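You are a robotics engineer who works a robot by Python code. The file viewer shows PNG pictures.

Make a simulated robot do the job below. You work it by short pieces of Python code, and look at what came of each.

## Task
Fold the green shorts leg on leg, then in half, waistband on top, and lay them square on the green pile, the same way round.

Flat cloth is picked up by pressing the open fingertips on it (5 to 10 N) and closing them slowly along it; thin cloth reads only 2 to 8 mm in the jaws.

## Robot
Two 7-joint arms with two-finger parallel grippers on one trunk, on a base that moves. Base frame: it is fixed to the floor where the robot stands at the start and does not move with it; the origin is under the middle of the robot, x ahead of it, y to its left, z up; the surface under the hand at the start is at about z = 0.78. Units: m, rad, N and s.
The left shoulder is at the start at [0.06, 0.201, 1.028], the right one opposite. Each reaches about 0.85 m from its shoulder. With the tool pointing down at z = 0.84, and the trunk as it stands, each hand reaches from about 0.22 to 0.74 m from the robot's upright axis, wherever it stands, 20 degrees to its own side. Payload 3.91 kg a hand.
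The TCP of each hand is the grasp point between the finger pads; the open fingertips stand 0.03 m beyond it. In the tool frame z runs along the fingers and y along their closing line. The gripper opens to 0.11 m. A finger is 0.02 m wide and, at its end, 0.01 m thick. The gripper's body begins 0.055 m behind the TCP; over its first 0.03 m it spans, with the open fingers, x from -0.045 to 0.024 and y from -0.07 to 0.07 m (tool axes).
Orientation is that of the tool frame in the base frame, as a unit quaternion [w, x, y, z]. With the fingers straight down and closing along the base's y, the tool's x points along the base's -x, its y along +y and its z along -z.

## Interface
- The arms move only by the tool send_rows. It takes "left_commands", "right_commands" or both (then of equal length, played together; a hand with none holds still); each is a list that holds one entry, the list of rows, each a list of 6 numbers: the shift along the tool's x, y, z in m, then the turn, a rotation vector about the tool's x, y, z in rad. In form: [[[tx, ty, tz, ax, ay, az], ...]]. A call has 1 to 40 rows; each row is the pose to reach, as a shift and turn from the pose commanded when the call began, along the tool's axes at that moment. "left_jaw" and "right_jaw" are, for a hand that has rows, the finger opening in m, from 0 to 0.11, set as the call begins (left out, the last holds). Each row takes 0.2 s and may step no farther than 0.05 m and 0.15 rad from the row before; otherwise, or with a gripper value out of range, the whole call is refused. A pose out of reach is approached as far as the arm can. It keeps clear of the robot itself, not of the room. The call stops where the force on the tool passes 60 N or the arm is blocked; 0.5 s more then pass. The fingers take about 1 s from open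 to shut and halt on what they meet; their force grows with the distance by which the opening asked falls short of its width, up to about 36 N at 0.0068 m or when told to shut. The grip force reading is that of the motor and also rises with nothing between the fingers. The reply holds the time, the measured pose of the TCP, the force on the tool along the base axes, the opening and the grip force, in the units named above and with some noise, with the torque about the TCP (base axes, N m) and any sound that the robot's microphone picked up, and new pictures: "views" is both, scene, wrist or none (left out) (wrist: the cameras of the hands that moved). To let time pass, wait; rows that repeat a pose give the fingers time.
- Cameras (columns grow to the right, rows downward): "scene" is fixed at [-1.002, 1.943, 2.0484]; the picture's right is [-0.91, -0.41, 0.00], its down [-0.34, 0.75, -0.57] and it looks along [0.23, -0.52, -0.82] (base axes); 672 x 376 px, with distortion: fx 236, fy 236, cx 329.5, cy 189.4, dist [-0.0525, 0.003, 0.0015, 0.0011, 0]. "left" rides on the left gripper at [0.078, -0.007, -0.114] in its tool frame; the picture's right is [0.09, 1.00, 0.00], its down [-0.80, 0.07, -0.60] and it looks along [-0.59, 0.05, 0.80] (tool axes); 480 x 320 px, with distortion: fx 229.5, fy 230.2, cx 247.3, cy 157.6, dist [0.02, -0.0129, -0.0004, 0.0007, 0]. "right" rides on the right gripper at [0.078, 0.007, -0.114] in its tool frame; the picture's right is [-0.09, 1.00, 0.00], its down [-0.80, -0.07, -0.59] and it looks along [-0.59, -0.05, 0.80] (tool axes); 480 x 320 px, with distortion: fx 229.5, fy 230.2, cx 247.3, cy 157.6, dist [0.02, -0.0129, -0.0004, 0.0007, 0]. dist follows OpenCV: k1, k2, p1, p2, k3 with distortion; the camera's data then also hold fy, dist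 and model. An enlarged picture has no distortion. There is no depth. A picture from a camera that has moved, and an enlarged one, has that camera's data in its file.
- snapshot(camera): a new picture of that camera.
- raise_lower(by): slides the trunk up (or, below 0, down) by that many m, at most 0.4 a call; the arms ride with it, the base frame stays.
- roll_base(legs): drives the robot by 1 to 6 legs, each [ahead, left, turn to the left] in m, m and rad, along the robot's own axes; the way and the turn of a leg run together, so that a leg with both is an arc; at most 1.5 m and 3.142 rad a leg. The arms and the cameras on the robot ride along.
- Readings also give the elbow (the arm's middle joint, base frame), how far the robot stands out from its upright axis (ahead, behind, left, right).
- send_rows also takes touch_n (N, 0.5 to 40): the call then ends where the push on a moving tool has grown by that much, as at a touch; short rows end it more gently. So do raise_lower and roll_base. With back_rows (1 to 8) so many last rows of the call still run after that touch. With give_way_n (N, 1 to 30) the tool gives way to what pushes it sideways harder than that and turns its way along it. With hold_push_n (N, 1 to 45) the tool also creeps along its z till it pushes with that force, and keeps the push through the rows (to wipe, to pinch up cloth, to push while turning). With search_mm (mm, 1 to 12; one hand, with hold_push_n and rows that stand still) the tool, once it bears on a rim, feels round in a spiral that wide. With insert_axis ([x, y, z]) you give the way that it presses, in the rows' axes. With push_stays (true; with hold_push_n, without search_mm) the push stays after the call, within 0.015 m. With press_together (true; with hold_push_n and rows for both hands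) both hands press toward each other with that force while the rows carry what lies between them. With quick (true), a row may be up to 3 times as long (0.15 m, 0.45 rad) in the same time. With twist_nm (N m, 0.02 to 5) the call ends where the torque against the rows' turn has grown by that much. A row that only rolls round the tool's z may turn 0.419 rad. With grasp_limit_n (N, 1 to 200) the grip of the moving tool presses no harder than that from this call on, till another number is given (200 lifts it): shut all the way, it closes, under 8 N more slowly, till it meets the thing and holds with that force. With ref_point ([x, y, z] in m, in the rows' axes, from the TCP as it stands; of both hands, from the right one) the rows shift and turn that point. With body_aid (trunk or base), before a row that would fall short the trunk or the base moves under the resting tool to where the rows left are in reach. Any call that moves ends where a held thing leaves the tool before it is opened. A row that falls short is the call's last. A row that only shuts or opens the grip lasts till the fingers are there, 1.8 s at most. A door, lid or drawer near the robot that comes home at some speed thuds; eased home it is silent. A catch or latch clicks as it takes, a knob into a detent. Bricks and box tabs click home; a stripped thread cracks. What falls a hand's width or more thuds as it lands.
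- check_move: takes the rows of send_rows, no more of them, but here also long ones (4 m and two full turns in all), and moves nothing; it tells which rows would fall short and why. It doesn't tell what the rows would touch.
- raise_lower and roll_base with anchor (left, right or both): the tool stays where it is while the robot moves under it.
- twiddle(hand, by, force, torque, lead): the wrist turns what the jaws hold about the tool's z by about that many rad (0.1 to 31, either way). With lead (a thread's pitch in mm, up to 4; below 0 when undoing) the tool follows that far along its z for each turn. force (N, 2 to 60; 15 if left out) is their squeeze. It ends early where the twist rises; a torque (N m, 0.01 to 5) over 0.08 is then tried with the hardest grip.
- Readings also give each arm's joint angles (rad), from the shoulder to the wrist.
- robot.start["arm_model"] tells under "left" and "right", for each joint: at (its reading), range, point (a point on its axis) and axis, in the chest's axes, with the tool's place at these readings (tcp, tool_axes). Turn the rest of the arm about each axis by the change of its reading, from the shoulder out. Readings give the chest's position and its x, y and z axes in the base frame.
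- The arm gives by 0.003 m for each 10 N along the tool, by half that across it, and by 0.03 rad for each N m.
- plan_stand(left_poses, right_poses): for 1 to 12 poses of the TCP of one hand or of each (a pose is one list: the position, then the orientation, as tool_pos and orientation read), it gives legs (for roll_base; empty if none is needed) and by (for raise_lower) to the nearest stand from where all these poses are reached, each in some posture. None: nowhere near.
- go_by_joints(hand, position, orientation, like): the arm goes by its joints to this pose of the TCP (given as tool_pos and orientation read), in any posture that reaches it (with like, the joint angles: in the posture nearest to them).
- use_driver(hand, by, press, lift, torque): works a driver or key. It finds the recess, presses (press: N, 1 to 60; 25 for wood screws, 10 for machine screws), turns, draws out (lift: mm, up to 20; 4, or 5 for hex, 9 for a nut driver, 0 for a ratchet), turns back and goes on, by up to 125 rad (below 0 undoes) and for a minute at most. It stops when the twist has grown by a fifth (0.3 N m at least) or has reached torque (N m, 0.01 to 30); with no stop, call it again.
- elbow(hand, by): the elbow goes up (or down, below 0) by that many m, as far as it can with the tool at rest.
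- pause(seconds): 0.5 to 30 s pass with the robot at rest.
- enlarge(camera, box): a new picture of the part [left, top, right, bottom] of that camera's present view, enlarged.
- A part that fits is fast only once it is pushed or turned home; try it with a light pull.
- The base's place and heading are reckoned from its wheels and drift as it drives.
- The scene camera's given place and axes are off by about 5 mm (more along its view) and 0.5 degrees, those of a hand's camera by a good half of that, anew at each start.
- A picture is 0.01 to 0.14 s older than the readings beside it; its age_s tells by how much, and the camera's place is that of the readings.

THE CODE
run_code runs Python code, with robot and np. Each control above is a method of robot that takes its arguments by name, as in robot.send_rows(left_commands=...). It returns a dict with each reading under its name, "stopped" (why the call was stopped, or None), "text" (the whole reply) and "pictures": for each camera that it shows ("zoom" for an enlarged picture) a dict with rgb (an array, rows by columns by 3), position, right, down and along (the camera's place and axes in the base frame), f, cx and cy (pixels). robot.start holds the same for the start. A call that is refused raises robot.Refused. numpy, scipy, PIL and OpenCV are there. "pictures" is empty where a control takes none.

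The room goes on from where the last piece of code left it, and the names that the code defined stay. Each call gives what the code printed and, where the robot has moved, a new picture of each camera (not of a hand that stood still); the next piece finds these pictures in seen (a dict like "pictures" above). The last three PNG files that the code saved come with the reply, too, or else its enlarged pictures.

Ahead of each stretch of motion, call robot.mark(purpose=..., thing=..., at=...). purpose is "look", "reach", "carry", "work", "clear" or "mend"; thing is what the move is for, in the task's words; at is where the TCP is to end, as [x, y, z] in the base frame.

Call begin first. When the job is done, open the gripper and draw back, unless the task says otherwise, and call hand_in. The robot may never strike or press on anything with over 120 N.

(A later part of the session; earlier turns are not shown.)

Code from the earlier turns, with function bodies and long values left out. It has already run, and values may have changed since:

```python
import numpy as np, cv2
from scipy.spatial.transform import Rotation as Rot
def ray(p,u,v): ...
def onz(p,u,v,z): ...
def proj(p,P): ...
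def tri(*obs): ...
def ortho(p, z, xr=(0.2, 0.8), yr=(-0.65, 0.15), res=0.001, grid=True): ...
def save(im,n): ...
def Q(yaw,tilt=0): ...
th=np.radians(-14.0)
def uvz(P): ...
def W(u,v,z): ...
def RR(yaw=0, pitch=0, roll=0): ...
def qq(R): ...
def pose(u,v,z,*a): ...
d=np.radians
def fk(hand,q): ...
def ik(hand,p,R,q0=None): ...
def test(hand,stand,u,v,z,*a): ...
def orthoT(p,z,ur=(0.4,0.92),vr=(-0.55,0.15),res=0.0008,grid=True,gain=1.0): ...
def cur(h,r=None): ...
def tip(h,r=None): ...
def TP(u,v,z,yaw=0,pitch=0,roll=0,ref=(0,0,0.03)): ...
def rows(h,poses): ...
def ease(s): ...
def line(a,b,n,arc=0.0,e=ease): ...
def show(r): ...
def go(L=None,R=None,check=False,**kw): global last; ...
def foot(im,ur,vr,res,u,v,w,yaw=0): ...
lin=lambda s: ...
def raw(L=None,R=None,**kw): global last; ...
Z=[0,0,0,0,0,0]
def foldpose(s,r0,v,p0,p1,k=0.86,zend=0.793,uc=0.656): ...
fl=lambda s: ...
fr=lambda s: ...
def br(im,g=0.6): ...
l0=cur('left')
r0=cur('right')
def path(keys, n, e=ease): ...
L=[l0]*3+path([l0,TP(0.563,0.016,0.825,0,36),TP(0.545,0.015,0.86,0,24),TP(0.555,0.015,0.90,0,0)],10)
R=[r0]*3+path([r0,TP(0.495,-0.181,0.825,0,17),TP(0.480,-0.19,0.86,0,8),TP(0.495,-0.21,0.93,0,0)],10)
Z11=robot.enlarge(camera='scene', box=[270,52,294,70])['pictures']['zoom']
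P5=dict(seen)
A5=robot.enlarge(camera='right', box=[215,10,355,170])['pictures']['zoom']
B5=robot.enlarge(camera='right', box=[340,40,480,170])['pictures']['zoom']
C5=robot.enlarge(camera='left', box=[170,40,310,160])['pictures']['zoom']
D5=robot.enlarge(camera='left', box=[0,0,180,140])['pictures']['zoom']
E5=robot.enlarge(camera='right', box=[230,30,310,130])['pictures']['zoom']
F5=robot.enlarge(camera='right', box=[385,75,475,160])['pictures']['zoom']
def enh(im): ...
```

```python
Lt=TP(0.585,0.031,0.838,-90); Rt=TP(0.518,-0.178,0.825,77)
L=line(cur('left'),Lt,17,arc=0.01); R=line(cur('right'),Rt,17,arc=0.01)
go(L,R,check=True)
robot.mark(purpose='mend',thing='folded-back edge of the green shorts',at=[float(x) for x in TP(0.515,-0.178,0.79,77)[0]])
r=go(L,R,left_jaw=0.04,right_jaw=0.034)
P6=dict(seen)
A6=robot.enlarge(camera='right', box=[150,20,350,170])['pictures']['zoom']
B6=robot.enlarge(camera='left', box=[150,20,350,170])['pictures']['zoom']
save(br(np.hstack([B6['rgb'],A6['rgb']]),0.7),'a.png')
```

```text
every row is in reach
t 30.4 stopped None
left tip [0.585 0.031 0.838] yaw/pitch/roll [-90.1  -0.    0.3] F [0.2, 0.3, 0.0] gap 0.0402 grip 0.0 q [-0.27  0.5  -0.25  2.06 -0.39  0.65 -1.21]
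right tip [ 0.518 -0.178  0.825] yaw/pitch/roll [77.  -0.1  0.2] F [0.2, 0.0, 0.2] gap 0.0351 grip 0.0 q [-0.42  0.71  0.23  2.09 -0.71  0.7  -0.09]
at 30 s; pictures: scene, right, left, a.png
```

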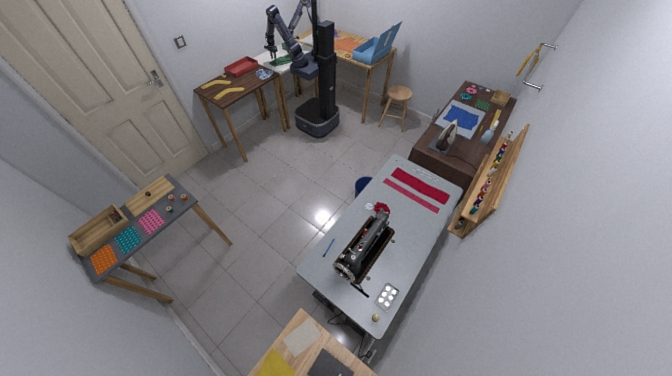

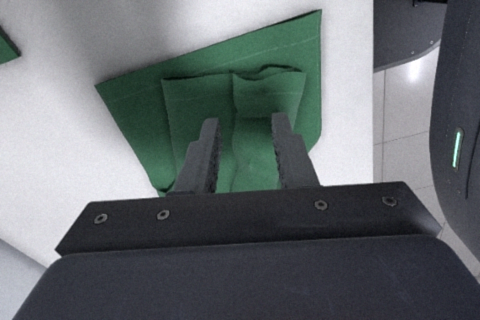

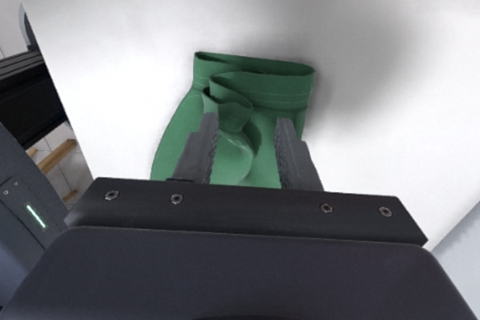

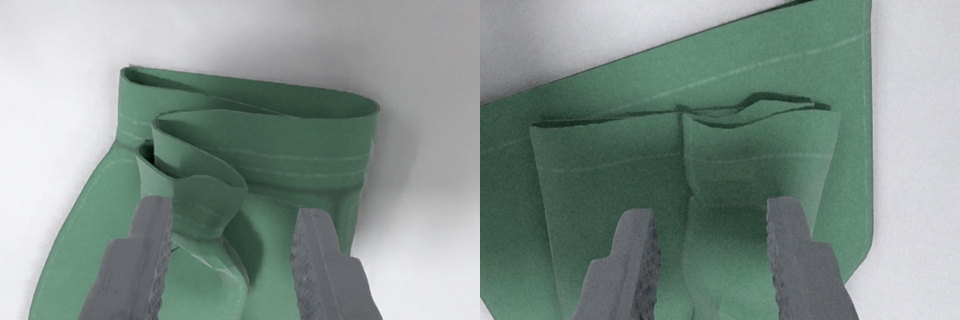

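```python
A6=robot.enlarge(camera='right', box=[205,50,325,150])['pictures']['zoom']
B6=robot.enlarge(camera='left', box=[185,45,325,145])['pictures']['zoom']
save(np.hstack([enh(B6['rgb']),enh(A6['rgb'])]),'a.png')
def pz(p,u,v): return (p,u,v)
print('lip hem corner',[ (uvz(a),b) for a,b in [tri((P6['right'],231,71),(A5,167,163),(D5,27,33))]])
print('inner hem top',[ (uvz(a),b) for a,b in [tri((P6['right'],161,80),(A5,158,236),(D5,66,162))]])
print('low outer hem',[ (uvz(a),b) for a,b in [tri((P6['right'],322,10),(A5,123,32))]])
print('low inner hem',[ (uvz(a),b) for a,b in [tri((P6['right'],96,86),(A5,151,295))]])
print('curl hem',[ (uvz(a),b) for a,b in [tri((P6['right'],306,73),(A5,190,66))]])
print('lip waist corner',[ (uvz(a),b) for a,b in [tri((P6['left'],252,105),(B5,361,237),(C5,316,218))]])
print('low waist corner',[ (uvz(a),b) for a,b in [tri((P6['left'],195,53),(B5,410,114),(C5,387,75))]])
ur=(0.44,0.66)
a=foot(orthoT(P6['left'],0.81,ur,(-0.08,0.1),0.0004,gain=1.4),ur,(-0.08,0.1),0.0004,0.583,0.031,0.04,-90)
b=foot(orthoT(P6['right'],0.793,ur,(-0.26,-0.08),0.0004,gain=1.6),ur,(-0.26,-0.08),0.0004,0.518,-0.178,0.035,77)
save(np.hstack([a,b]),'b.png')
```

```text
lip hem corner [(array([ 0.515, -0.221,  0.781]), [0.0196, 0.0139, 0.0066])]
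inner hem top [(array([ 0.538, -0.245,  0.816]), [0.0764, 0.032, 0.0483])]
low outer hem [(array([ 0.416, -0.201,  1.072]), [0.0, 0.0])]
low inner hem [(array([ 0.416, -0.201,  1.072]), [0.0, 0.0])]
curl hem [(array([ 0.416, -0.201,  1.072]), [0.0, 0.0])]
lip waist corner [(array([0.58 , 0.03 , 0.832]), [0.0118, 0.0038, 0.012])]
low waist corner [(array([0.513, 0.005, 0.881]), [0.0263, 0.0213, 0.0404])]
at 30 s; pictures: a.png, b.png
```

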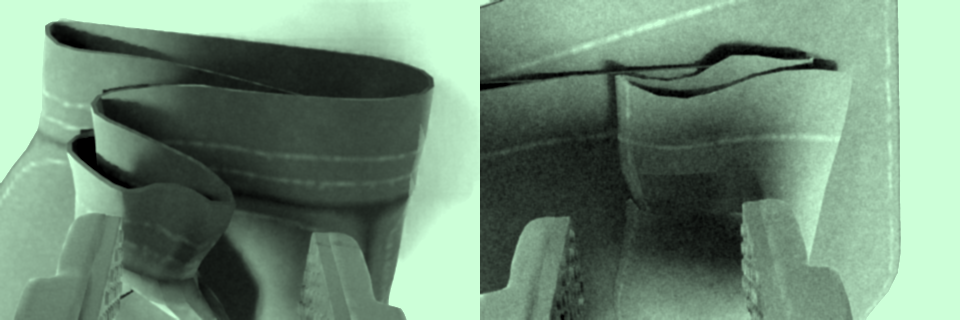

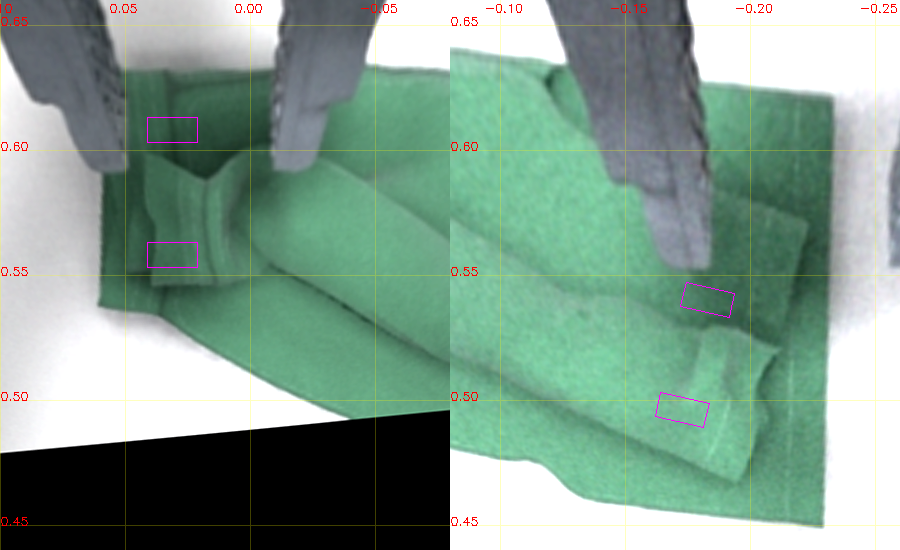

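```python
P6={h:robot.snapshot(camera=h)['pictures'][h] for h in ('left','right')}
def T(nm,*o):
    X,e=tri(*o); print(nm,uvz(X),e); return X
T('lip hem corner',(P6['right'],231,71),(A5,167,163),(D5,27,33))
T('inner hem top',(P6['right'],161,80),(A5,158,236),(D5,66,162))
T('low outer hem',(P6['right'],322,10),(A5,123,32))
T('low inner hem',(P6['right'],96,86),(A5,151,295))
T('curl hem',(P6['right'],306,73),(A5,190,66))
T('lip waist corner',(B6,233,205),(B5,361,237),(C5,316,218))
T('lip waist seam',(B6,195,283),(B5,322,222),(C5,258,191))
T('curl waist',(B6,68,140),(B5,367,138),(C5,324,91))
T('low waist corner',(B6,48,25),(B5,410,114),(C5,387,75))
T('pleat end',(A6,150,200),(A5,207,171),(D5,66,62))
ur=(0.44,0.66)
a=foot(orthoT(P6['left'],0.81,ur,(-0.08,0.1),0.0004,gain=1.4),ur,(-0.08,0.1),0.0004,0.583,0.031,0.04,-90)
b=foot(orthoT(P6['right'],0.795,ur,(-0.26,-0.08),0.0004,gain=1.6),ur,(-0.26,-0.08),0.0004,0.518,-0.178,0.035,77)
save(np.hstack([a,b]),'b.png')
```

```text
lip hem corner [ 0.52  -0.211  0.794] [0.0006, 0.0014, 0.0009]
inner hem top [ 0.573 -0.221  0.792] [0.0011, 0.0014, 0.0007]
low outer hem [ 0.45  -0.228  0.79 ] [0.0014, 0.0014]
low inner hem [ 0.619 -0.232  0.798] [0.0001, 0.0001]
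curl hem [ 0.468 -0.194  0.798] [0.0009, 0.0009]
lip waist corner [0.59  0.04  0.823] [0.0017, 0.0021, 0.0031]
lip waist seam [0.582 0.017 0.821] [0.0014, 0.0019, 0.0019]
curl waist [0.548 0.041 0.797] [0.0007, 0.0009, 0.0013]
low waist corner [0.542 0.066 0.786] [0.0008, 0.0013, 0.0017]
pleat end [ 0.524 -0.186  0.809] [0.0017, 0.0025, 0.0017]
at 30 s; pictures: b.png
```

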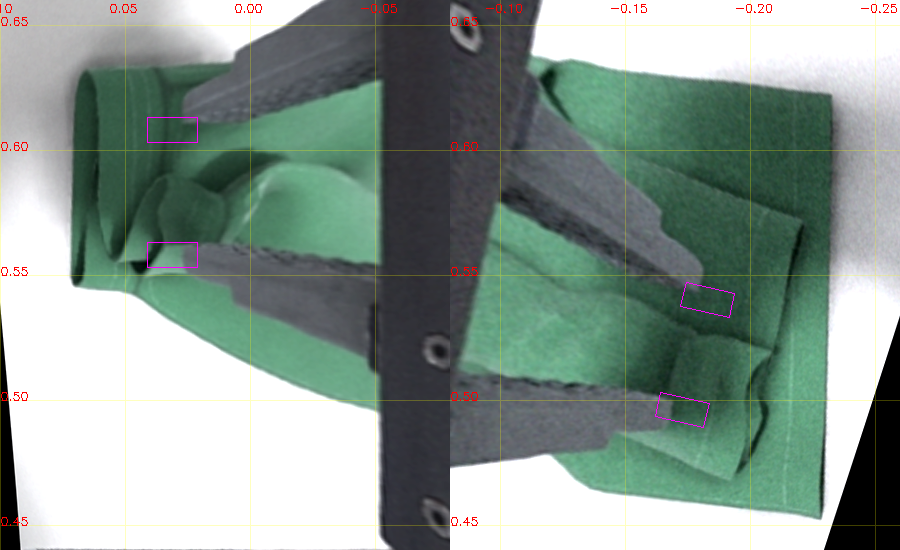

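```python
Lt=TP(0.577,0.029,0.805,-90); Rt=TP(0.514,-0.189,0.791,77)
L=path([cur('left'),TP(0.578,0.029,0.832,-90),Lt],8); R=path([cur('right'),TP(0.515,-0.188,0.816,77),Rt],8)
r=go(L,R,left_jaw=0.046,right_jaw=0.035,touch_n=2)
A7=robot.enlarge(camera='right', box=[185,55,315,155])['pictures']['zoom']
B7=robot.enlarge(camera='left', box=[185,55,325,155])['pictures']['zoom']
save(br(np.hstack([B7['rgb'],A7['rgb']]),0.6),'a.png')
```

```text
t 32.6 stopped None
left tip [0.577 0.029 0.805] yaw/pitch/roll [-90.1  -0.   -0.4] F [0.0, 0.3, 0.2] gap 0.0462 grip 0.1 q [-0.25  0.58 -0.26  2.09 -0.41  0.54 -1.18]
right tip [ 0.514 -0.189  0.791] yaw/pitch/roll [76.9  0.3 -0. ] F [0.6, -0.2, 1.0] gap 0.0351 grip 0.0 q [-0.43  0.78  0.16  2.14 -0.8   0.57 -0.03]
at 33 s; pictures: scene, right, left, a.png
```

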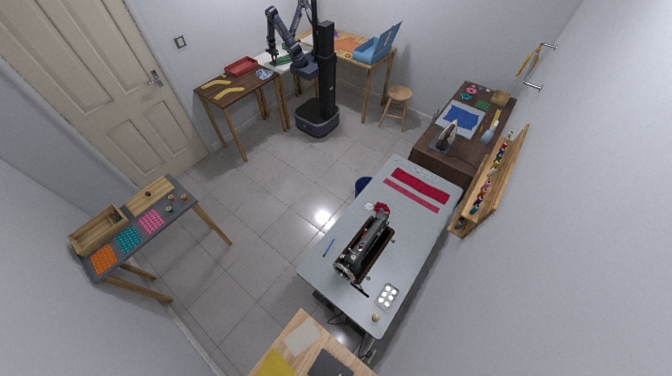

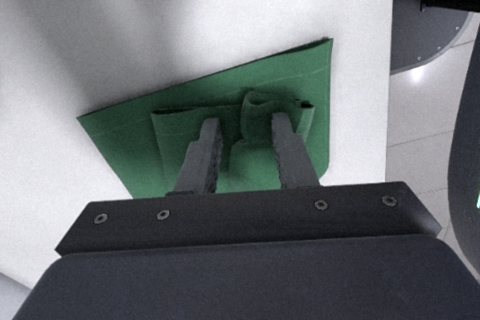

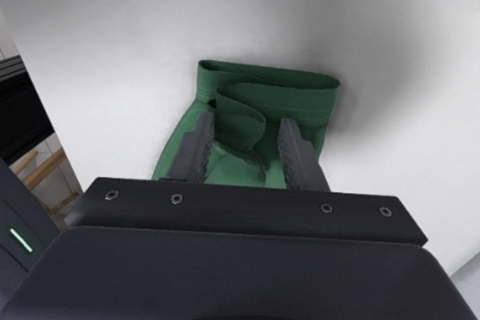

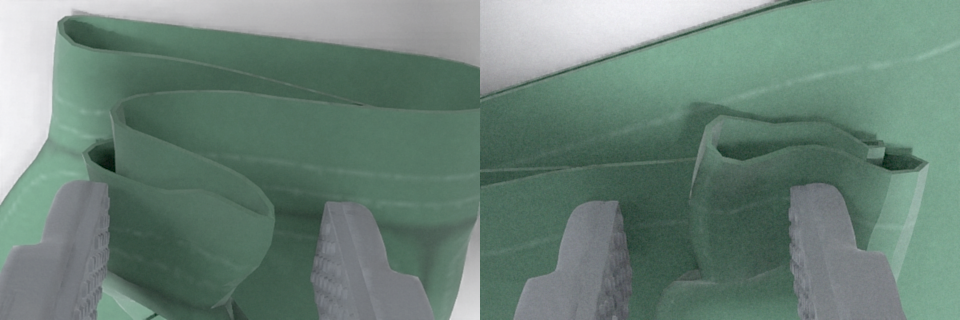

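```python
Lt=TP(0.563,0.029,0.805,-90); Rt=TP(0.5015,-0.186,0.7915,77)
L=line(cur('left'),Lt,2,e=lin)+[Lt]*3; R=line(cur('right'),Rt,2,e=lin)+[Rt]*3
r=go(L,R,left_jaw=0.0,right_jaw=0.0)
A7=robot.enlarge(camera='right', box=[185,55,315,155])['pictures']['zoom']
B7=robot.enlarge(camera='left', box=[185,55,325,155])['pictures']['zoom']
save(br(np.hstack([B7['rgb'],A7['rgb']]),0.6),'a.png')
```

```text
t 34.3 stopped None
left tip [0.563 0.028 0.806] yaw/pitch/roll [-89.6   0.1   0.1] F [-0.2, 0.1, 0.5] gap 0.0042 grip 22.3 q [-0.28  0.56 -0.28  2.15 -0.43  0.5  -1.15]
right tip [ 0.502 -0.186  0.791] yaw/pitch/roll [76.9 -0.1 -0.4] F [0.5, 0.1, 1.2] gap 0.0025 grip 31.6 q [-0.48  0.78  0.15  2.16 -0.81  0.56  0.02]
at 35 s; pictures: scene, right, left, a.png
```

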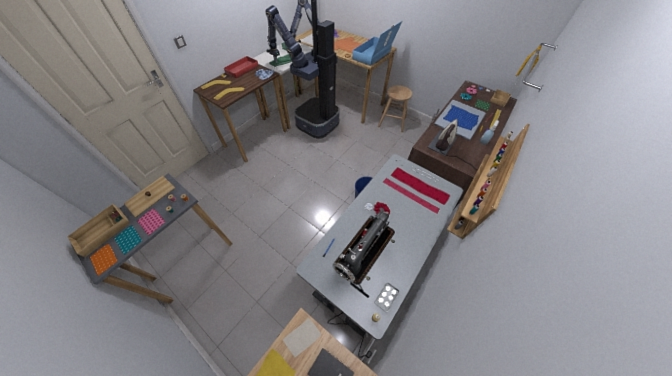

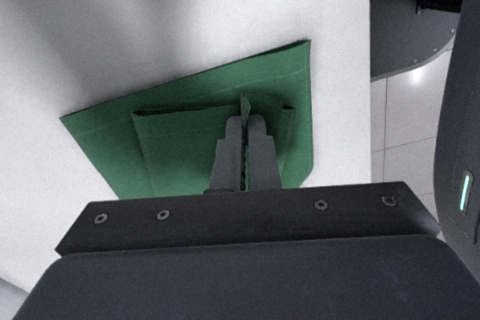

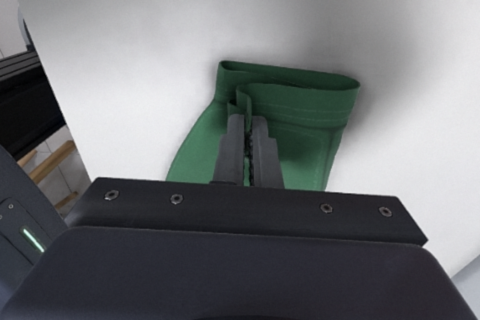

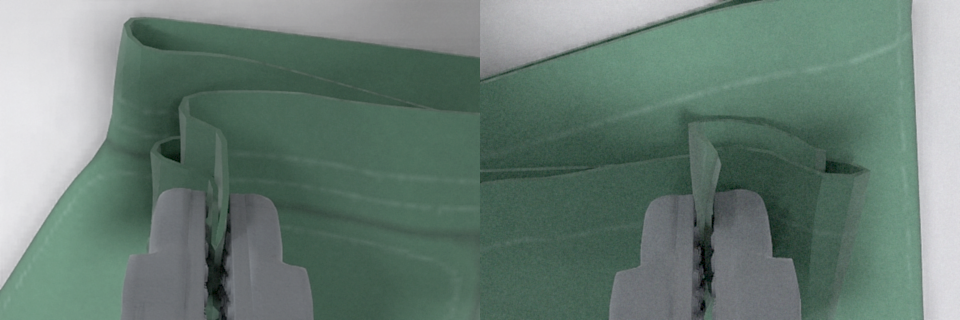

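```python
Lt=TP(0.652,0.046,0.879,-90); Rt=TP(0.652,-0.208,0.964,90)
L=path([cur('left'),TP(0.588,0.037,0.850,-90),Lt],14); R=path([cur('right'),TP(0.545,-0.198,0.895,84),Rt],14)
go(L,R,check=True)
robot.mark(purpose='mend',thing='top leg of the green shorts',at=[float(x) for x in Rt[0]])
r=go(L,R)
Z11=robot.enlarge(camera='scene', box=[268,42,304,70])['pictures']['zoom']; save(br(Z11['rgb'],0.8),'c.png')
```

```text
every row is in reach
t 38.0 stopped None
left tip [0.652 0.046 0.879] yaw/pitch/roll [-90.3   0.3   0. ] F [-0.9, -1.4, 0.4] gap 0.0034 grip 36.3 q [-0.2   0.52 -0.19  1.78 -0.33  0.88 -1.33]
right tip [ 0.653 -0.208  0.963] yaw/pitch/roll [89.9  0.1  0.3] F [0.2, 2.0, -0.7] gap 0.0025 grip 32.0 q [-0.22  0.63  0.37  1.56 -0.54  1.24 -0.77]
at 39 s; pictures: scene, right, left, c.png
```

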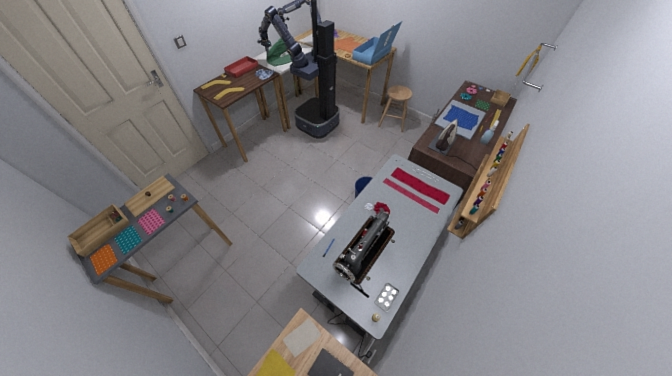

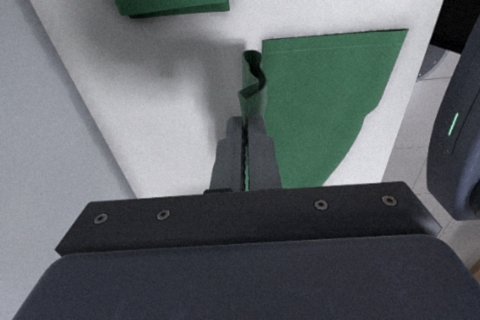

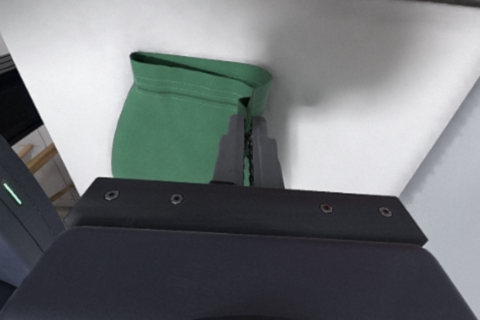

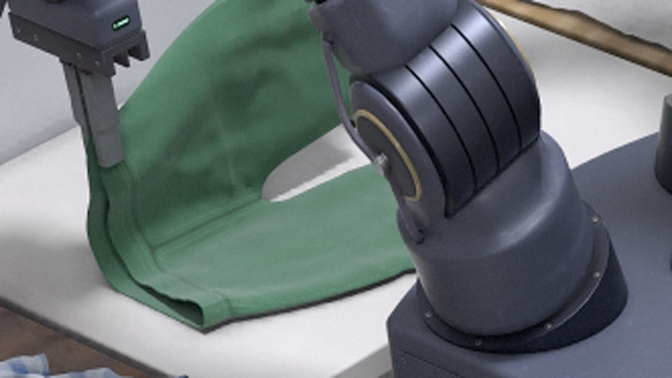

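```python
def snap(): return {h:robot.snapshot(camera=h)['pictures'][h] for h in ('left','right')}
P7=snap()
A7=robot.enlarge(camera='right', box=[215,25,305,135])['pictures']['zoom']
B7=robot.enlarge(camera='left', box=[120,35,300,150])['pictures']['zoom']
save(br(np.hstack([B7['rgb'],A7['rgb']]),0.6),'a.png')
ur=(0.42,0.72)
a=orthoT(P7['left'],0.785,ur,(-0.08,0.1),0.0005,gain=1.4)
b=orthoT(P7['right'],0.785,ur,(-0.28,-0.05),0.0005,gain=1.6)
save(np.hstack([a,b]),'b.png')
```

```text
at 40 s; pictures: a.png, b.png
```

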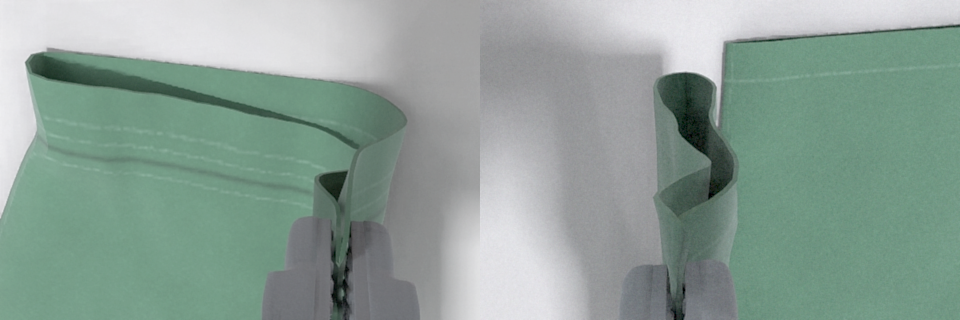

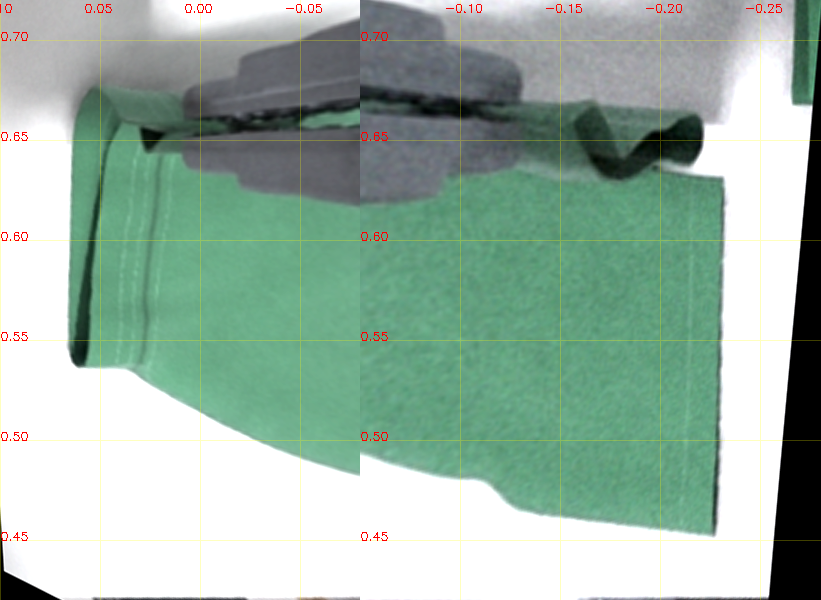

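```python
def TQ(u,v,z,yaw=0,pitch=0,roll=0,ref=(0,0,0.03)):
    # yaw first, then leans about the table's axes (pitch>0: fingers point away from robot; roll>0: fingers point left)
    R=Rot.from_euler('z',th)*Rot.from_euler('y',-d(pitch))*Rot.from_euler('x',d(roll))*Rot.from_euler('z',d(yaw))*Rot.from_quat([0,1,0,0])
    return (W(u,v,z)-R.apply(ref),R)
def lay(pr):
    R=[cur('right'),TQ(0.630,-0.209,0.944,90,3),TQ(0.585,-0.209,0.907,90,pr*0.35),TQ(0.53,-0.209,0.858,90,pr*0.7),TQ(0.487,-0.209,0.818,90,pr*0.95),TQ(0.470,-0.209,0.797,90,pr)]
    L=[cur('left'),TQ(0.640,0.046,0.872,-90,4),TQ(0.617,0.046,0.858,-90,15),TQ(0.590,0.046,0.836,-90,28),TQ(0.569,0.046,0.814,-90,38),TQ(0.560,0.046,0.802,-90,40)]
    return path(L,20),path(R,20)
for pr in (15,25,35):
    L,R=lay(pr); print(pr); go(L,R,check=True)
L,R=lay(20); go(L+[TQ(0.52,0.046,0.80,-90,20)],R+[TQ(0.43,-0.209,0.797,90,5)],check=True)
```

```text
15
every row is in reach
25
every row is in reach
35
right hand would fall short: row 18, 19, 20 (row 18: the arm would meet the robot's body; short by 0.008 m and 0.0 rad; the last pose is in reach with the trunk moved by -0.05 m; with body_aid the robot looks for a place from which the rows are in reach)
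every row is in reach
at 40 s; pictures: scene
```

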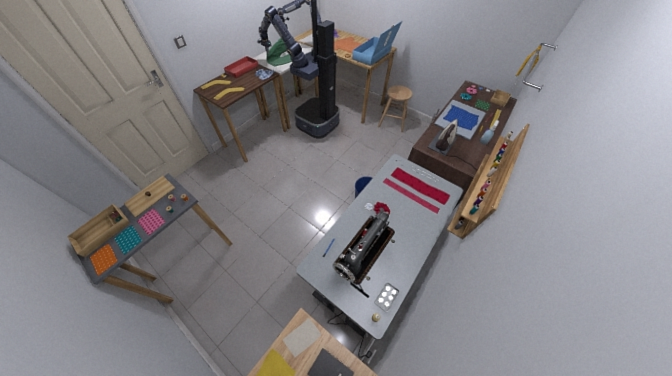

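```python
pr=25
Rk=[cur('right'),TQ(0.632,-0.209,0.943,90,3),TQ(0.587,-0.209,0.905,90,pr*0.35),TQ(0.545,-0.209,0.868,90,pr*0.62)]
Lk=[cur('left'),TQ(0.641,0.046,0.872,-90,4),TQ(0.618,0.046,0.858,-90,15),TQ(0.598,0.046,0.842,-90,25)]
robot.mark(purpose='work',thing='green shorts, folded leg on leg',at=[float(x) for x in TQ(0.47,-0.209,0.797,90,25)[0]])
r=go(path(Lk,11),path(Rk,11))
P8=snap()
ur=(0.42,0.72)
a=orthoT(P8['left'],0.787,ur,(-0.08,0.1),0.0005,gain=1.4)
b=orthoT(P8['right'],0.787,ur,(-0.28,-0.05),0.0005,gain=1.6)
save(np.hstack([a,b]),'b.png')
A7=robot.enlarge(camera='right', box=[110,20,360,180])['pictures']['zoom']
B7=robot.enlarge(camera='left', box=[150,20,390,180])['pictures']['zoom']
save(br(np.hstack([B7['rgb'],A7['rgb']]),0.6),'a.png')
```

```text
t 42.8 stopped None
left tip [0.599 0.047 0.841] yaw/pitch/roll [-89.9  -0.6  25.1] F [-0.5, -0.7, 0.5] gap 0.0034 grip 35.7 q [-0.74  0.52 -0.85  2.36 -0.82 -0.05 -0.77]
right tip [ 0.545 -0.21   0.869] yaw/pitch/roll [ 90.1  -0.  -15.5] F [0.7, 1.1, 0.2] gap 0.0025 grip 31.8 q [-0.47  0.51  0.2   2.23 -1.    0.65 -0.09]
at 43 s; pictures: scene, right, left, b.png, a.png
```

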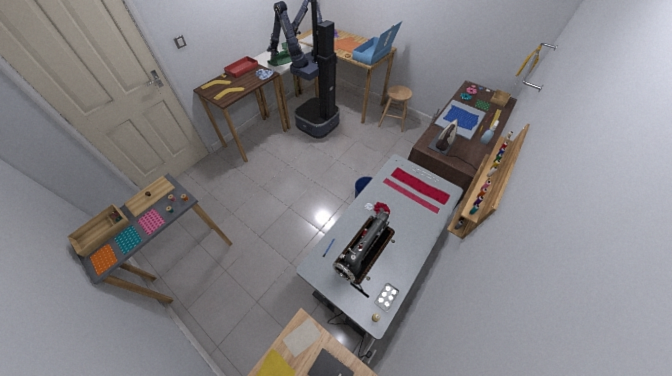

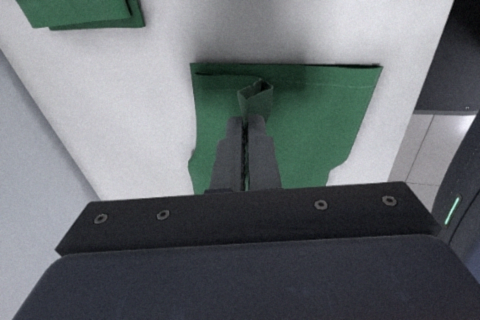

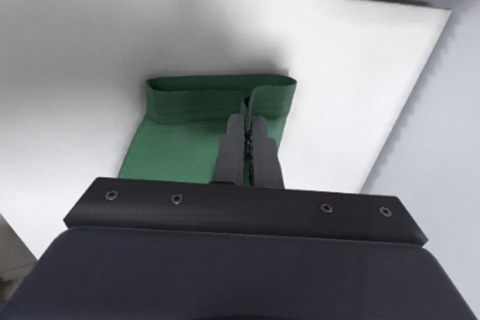

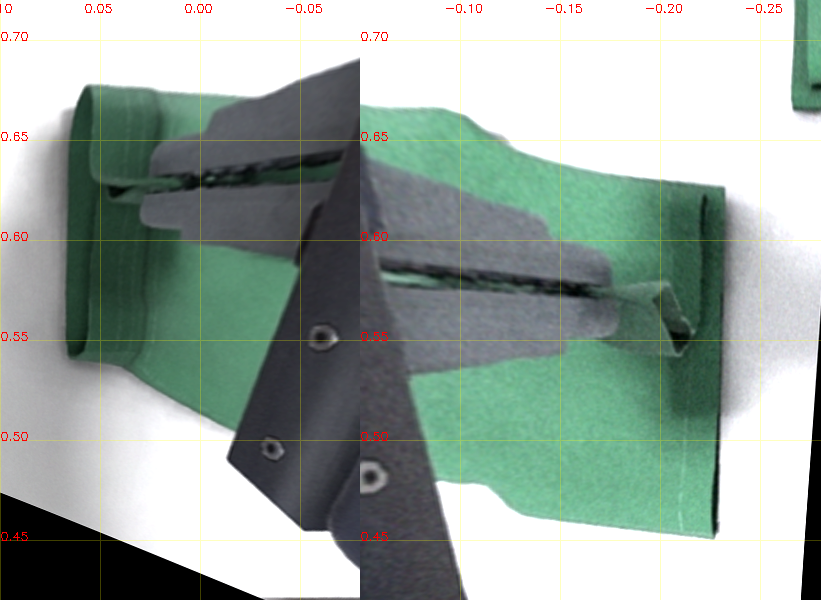

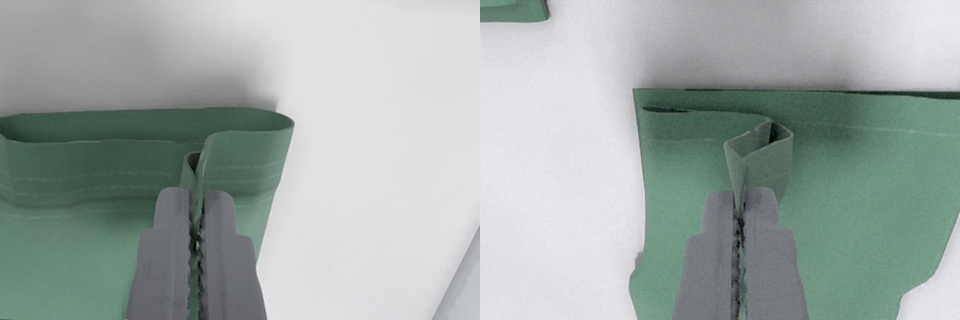

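```python
Rk=[cur('right'),TQ(0.512,-0.212,0.840,90,20),TQ(0.484,-0.213,0.814,90,24),TQ(0.470,-0.213,0.796,90,25)]
Lk=[cur('left'),TQ(0.582,0.046,0.828,-90,32),TQ(0.568,0.046,0.813,-90,38),TQ(0.560,0.046,0.801,-90,40)]
r=go(path(Lk,10),path(Rk,10))
P9=snap()
ur=(0.42,0.72)
a=orthoT(P9['left'],0.79,ur,(-0.08,0.1),0.0005,gain=1.4)
b=orthoT(P9['right'],0.787,ur,(-0.28,-0.05),0.0005,gain=1.6)
save(np.hstack([a,b]),'b.png')
A7=robot.enlarge(camera='right', box=[110,40,330,190])['pictures']['zoom']
B7=robot.enlarge(camera='left', box=[150,40,370,190])['pictures']['zoom']
save(br(np.hstack([B7['rgb'],A7['rgb']]),0.6),'a.png')
Z11=robot.enlarge(camera='scene', box=[270,52,294,70])['pictures']['zoom']; save(br(Z11['rgb'],0.8),'c.png')
```

```text
t 45.4 stopped None
left tip [0.559 0.045 0.801] yaw/pitch/roll [-90.1   0.3  40.1] F [-2.3, -2.8, 0.2] gap 0.0034 grip 35.7 q [-0.75  1.06 -0.99  2.64 -0.37 -1.   -0.99]
right tip [ 0.47  -0.212  0.796] yaw/pitch/roll [ 90.4   0.2 -25. ] F [2.5, 3.3, 0.8] gap 0.0025 grip 31.4 q [-0.74  0.8   0.12  2.54 -1.92  0.68  1.16]
at 45 s; pictures: scene, right, left, b.png, a.png, c.png
```

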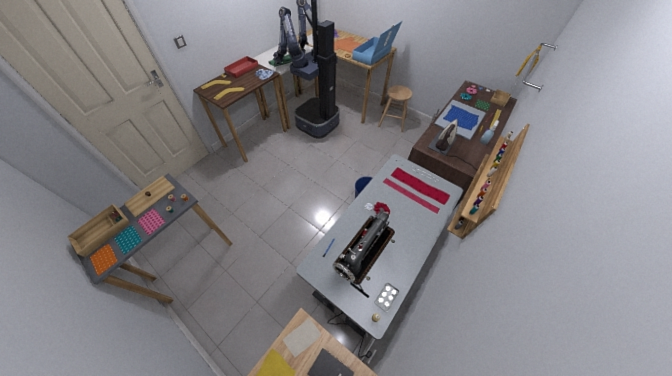

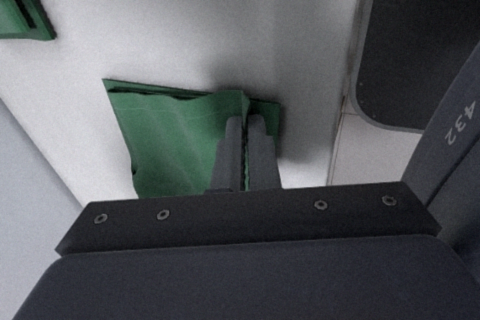

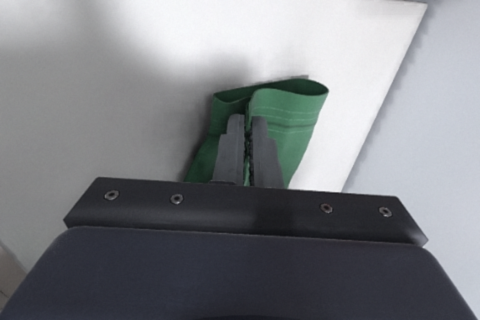

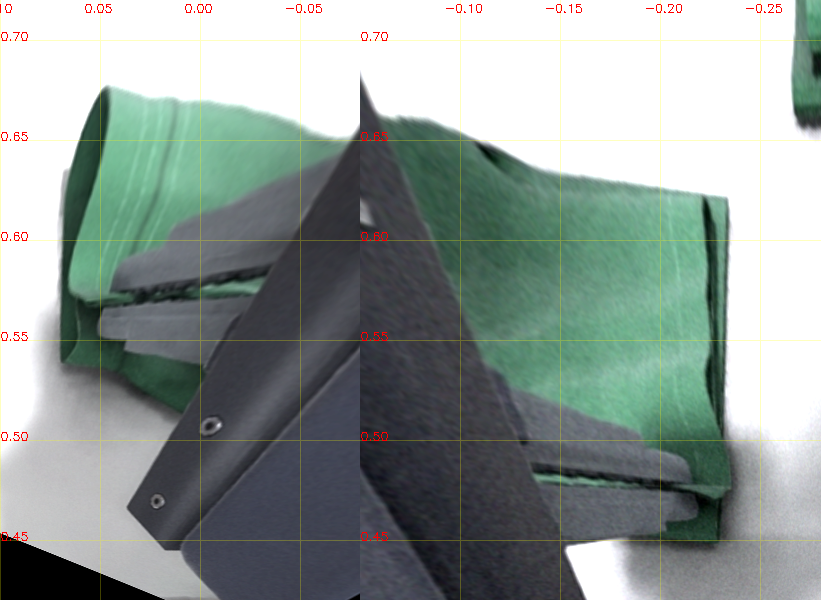

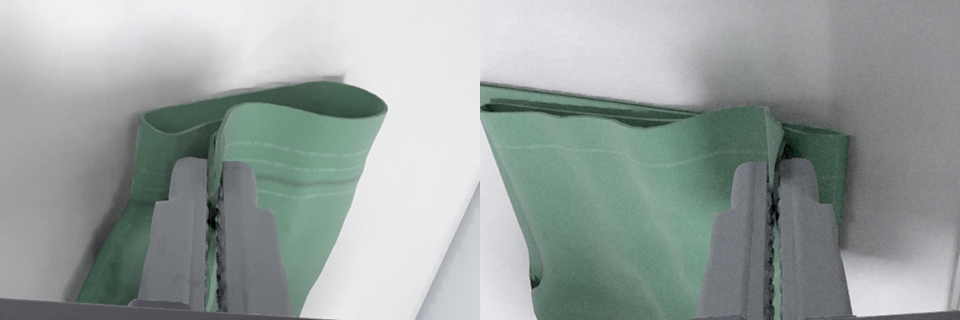

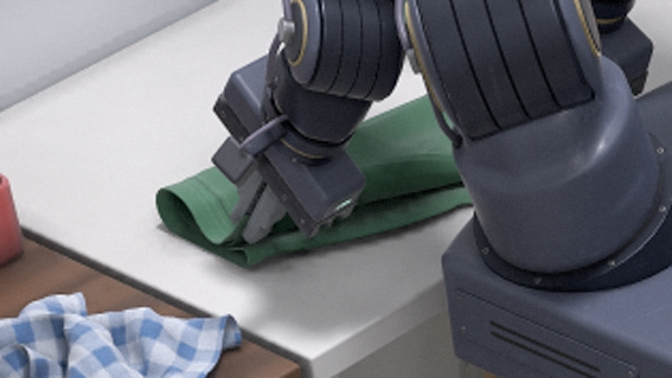

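```python
L=[TQ(0.559,0.045,0.806,-90,34),TQ(0.554,0.045,0.807,-90,27),TQ(0.544,0.045,0.804,-90,20),TQ(0.532,0.045,0.800,-90,14),TQ(0.521,0.045,0.798,-90,9),TQ(0.513,0.045,0.802,-90,6)]
R=[TQ(0.470,-0.212,0.800,90,21),TQ(0.465,-0.212,0.799,90,16),TQ(0.455,-0.212,0.797,90,11),TQ(0.443,-0.212,0.795,90,7),TQ(0.432,-0.212,0.794,90,4),TQ(0.424,-0.212,0.798,90,2)]
L+=path([L[-1],TQ(0.515,0.047,0.84,-80,3),TQ(0.56,0.055,0.868,-35,0),TQ(0.588,0.055,0.865,0,0)],17,e=lambda s:0.6*s+0.4*ease(s))
R+=path([R[-1],TQ(0.428,-0.225,0.845,90,0,2),TQ(0.50,-0.42,0.95,90,0,25)],17,e=lambda s:0.3*s+0.7*ease(s))
go(L,R,check=True)
print(max((a[1].inv()*b[1]).magnitude() for a,b in zip(L[1:],L[:-1])))
robot.mark(purpose='clear',thing='green shorts',at=[float(x) for x in L[-1][0]])
r=go(L,R,left_jaw=0.04,right_jaw=0.04)
Z11=robot.enlarge(camera='scene', box=[270,52,294,70])['pictures']['zoom']; save(br(Z11['rgb'],0.8),'c.png')
```

```text
every row is in reach
0.1257915610477853
t 50.4 stopped None
left tip [0.589 0.055 0.865] yaw/pitch/roll [ 0.2 -0.5  0.2] F [0.1, 0.3, -0.2] gap 0.0394 grip 0.1 q [-0.38  0.44 -0.43  2.02 -0.26  0.74  0.18]
right tip [ 0.498 -0.422  0.95 ] yaw/pitch/roll [89.7 25.  -0.3] F [0.5, 0.4, -0.4] gap 0.0405 grip 0.1 q [ 0.48 -0.02  0.1   2.12  0.1   1.07 -2.  ]
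at 50 s; pictures: scene, right, left, c.png
```

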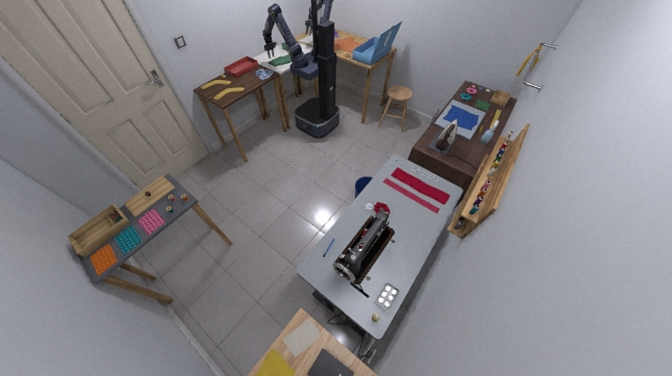

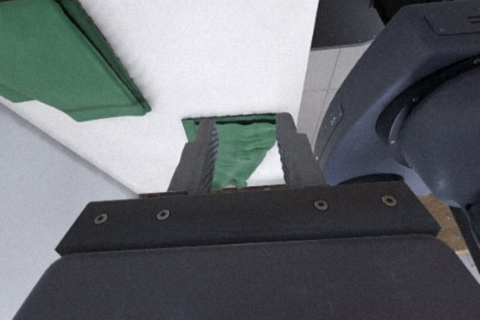

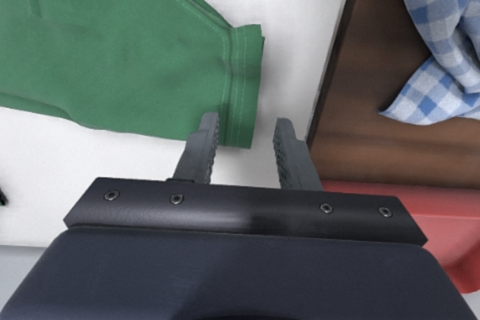

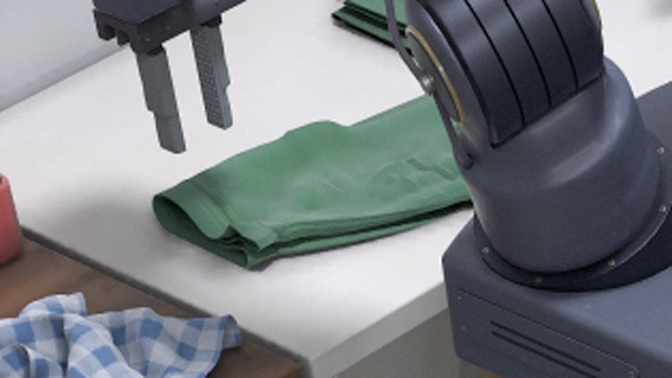

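```python
P10=snap()
A10=robot.enlarge(camera='right', box=[170,95,310,195])['pictures']['zoom']
B10=robot.enlarge(camera='left', box=[140,0,320,165])['pictures']['zoom']
Z12=robot.enlarge(camera='scene', box=[273,59,283,66])['pictures']['zoom']
save(br(np.hstack([B10['rgb'],A10['rgb']]),0.7),'a.png')
ur=(0.42,0.72)
a=orthoT(P10['left'],0.795,ur,(-0.26,0.12),0.0006,gain=1.3)
b=orthoT(P10['right'],0.788,ur,(-0.28,0.1),0.0006,gain=1.3)
save(np.hstack([a,b]),'b.png'); save(br(Z12['rgb'],0.7),'c.png')
```

```text
at 50 s; pictures: a.png, b.png, c.png
```

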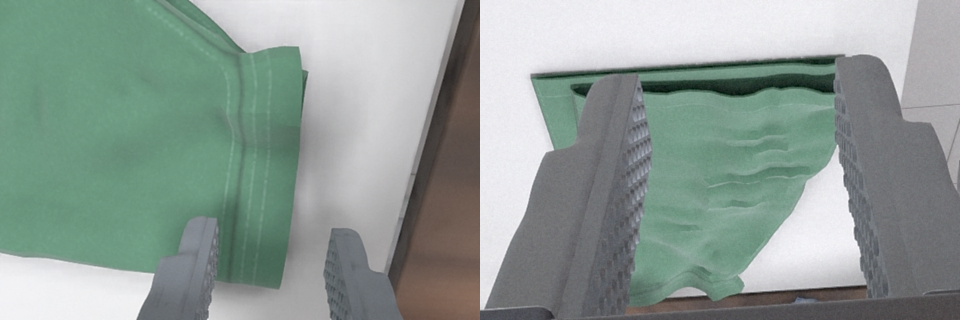

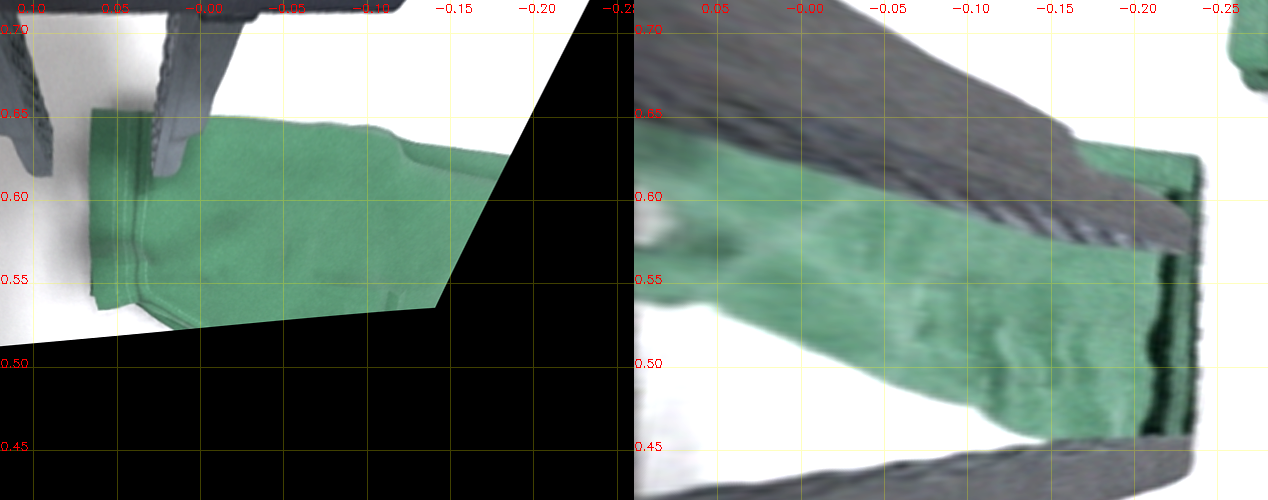

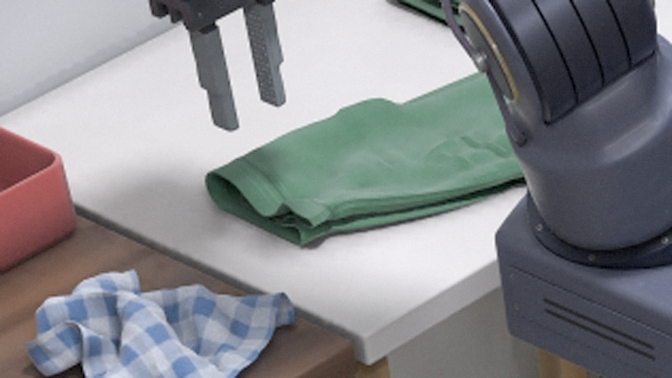

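```python
Lt=TQ(0.588,0.053,0.789,0,0,-5)
robot.mark(purpose='reach',thing='waistband of the green shorts',at=[float(x) for x in TQ(0.588,0.053,0.784,0,0,-5)[0]])
r=go(line(cur('left'),Lt,7))
r=raw([Z]*3,hold_push_n=6)
B10=robot.enlarge(camera='left', box=[165,30,335,160])['pictures']['zoom']
Z12=robot.enlarge(camera='scene', box=[273,59,283,66])['pictures']['zoom']
save(br(B10['rgb'],0.7),'a.png'); save(br(Z12['rgb'],0.7),'c.png')
```

```text
t 52.1 stopped None
left tip [0.589 0.052 0.789] yaw/pitch/roll [-0.   0.3 -4.9] F [0.1, 0.3, 0.5] gap 0.0394 grip 0.1 q [-0.17  0.61 -0.33  2.05 -0.16  0.48  0.03]
right tip [ 0.498 -0.421  0.951] yaw/pitch/roll [89.9 24.6 -0.3] F [0.2, 0.6, -0.5] gap 0.0405 grip 0.1 q [ 0.48 -0.02  0.1   2.12  0.09  1.07 -1.99]
t 53.0 stopped None
left tip [0.589 0.052 0.784] yaw/pitch/roll [-0.   0.3 -4.9] F [0.2, 0.7, 3.1] gap 0.0394 grip 0.0 q [-0.16  0.62 -0.33  2.05 -0.16  0.46  0.03]
right tip [ 0.498 -0.421  0.951] yaw/pitch/roll [89.9 24.6 -0.3] F [0.2, 0.7, -0.6] gap 0.0405 grip 0.0 q [ 0.48 -0.02  0.1   2.12  0.09  1.07 -1.99]
at 53 s; pictures: scene, left, a.png, c.png
```

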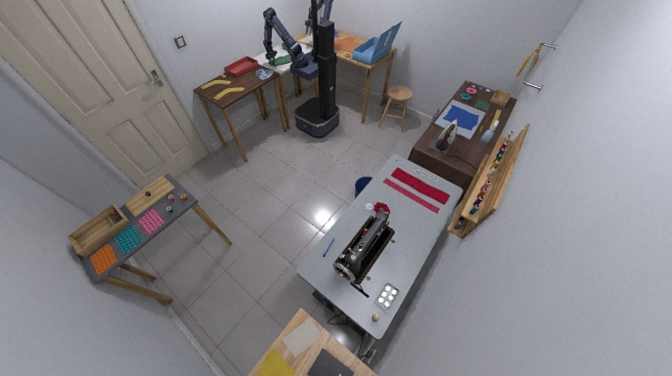

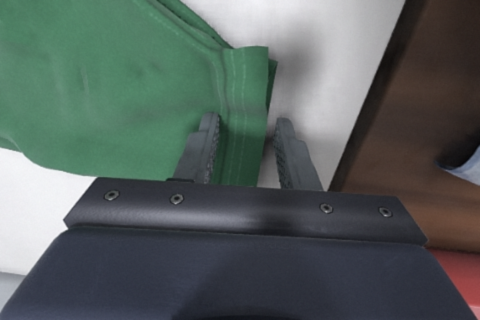

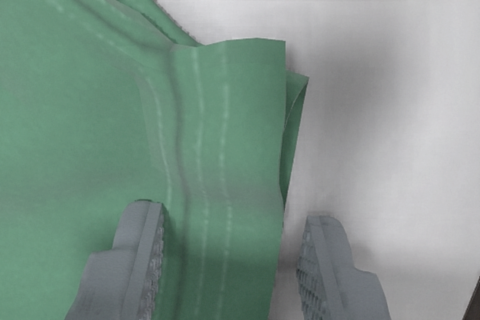

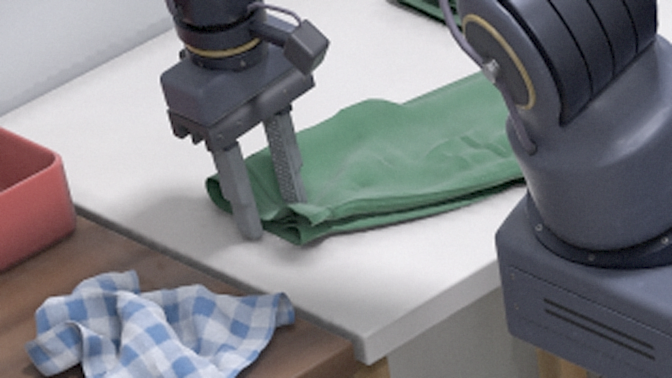

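```python
robot.mark(purpose='work',thing='waistband of the green shorts',at=[float(x) for x in TQ(0.588,0.037,0.785,0,0,-5)[0]])
r=raw([[0,-s,0,0,0,0] for s in (0.005,0.010,0.014,0.015,0.015,0.015)],hold_push_n=6,left_jaw=0.0,grasp_limit_n=30)
B10=robot.enlarge(camera='left', box=[185,50,315,150])['pictures']['zoom']
Z12=robot.enlarge(camera='scene', box=[273,59,283,66])['pictures']['zoom']
save(br(B10['rgb'],0.7),'a.png'); save(br(Z12['rgb'],0.7),'c.png')
```

```text
t 54.6 stopped None
left tip [0.589 0.037 0.789] yaw/pitch/roll [-0.1  0.4 -5. ] F [-0.2, 0.0, 13.4] gap 0.0051 grip 22.0 q [-0.2   0.63 -0.33  2.05 -0.16  0.47  0.07]
right tip [ 0.498 -0.422  0.951] yaw/pitch/roll [89.7 24.8 -0.3] F [0.1, 0.6, -0.6] gap 0.0405 grip 0.1 q [ 0.48 -0.02  0.1   2.12  0.09  1.07 -1.99]
at 55 s; pictures: scene, left, a.png, c.png
```

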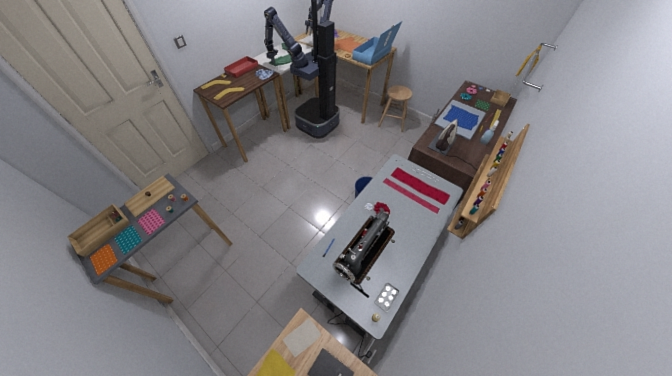

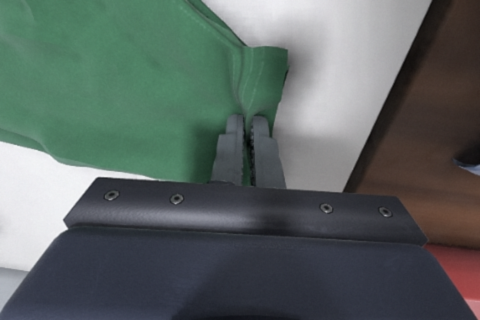

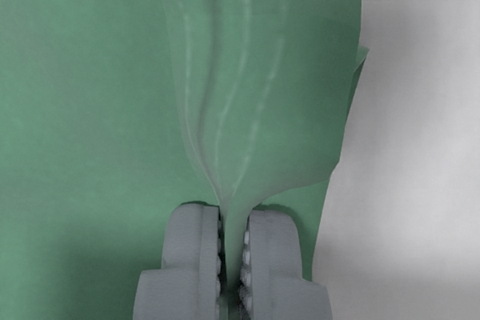

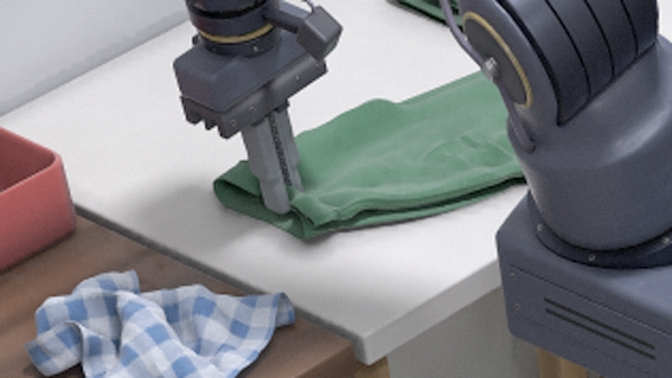

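```python
B11=robot.enlarge(camera='left', box=[215,80,295,140])['pictures']['zoom']
Z13=robot.enlarge(camera='scene', box=[275,61.5,281,65])['pictures']['zoom']
save(enh(B11['rgb']),'a.png')
robot.mark(purpose='work',thing='green shorts, folded in half',at=[float(x) for x in TQ(0.588,-0.21,0.81,0,0,35)[0]])
r=go(path([cur('left'),TQ(0.589,0.035,0.81,0,0,-5),TQ(0.589,0.026,0.835,0,0,-5)],6))
B10=robot.enlarge(camera='left', box=[165,30,335,160])['pictures']['zoom']
Z12=robot.enlarge(camera='scene', box=[273,57,283,66])['pictures']['zoom']
save(br(B10['rgb'],0.7),'b.png'); save(br(Z12['rgb'],0.7),'c.png')
```

```text
t 56.0 stopped None
left tip [0.588 0.026 0.831] yaw/pitch/roll [-0.2 -0.1 -5.1] F [-0.1, 0.3, -0.5] gap 0.0036 grip 34.4 q [-0.29  0.52 -0.34  2.05 -0.17  0.6   0.12]
right tip [ 0.498 -0.421  0.951] yaw/pitch/roll [89.9 24.6 -0.3] F [0.3, 0.5, -0.3] gap 0.0405 grip 0.0 q [ 0.48 -0.02  0.1   2.12  0.09  1.07 -1.99]
at 56 s; pictures: scene, left, a.png, b.png, c.png
```

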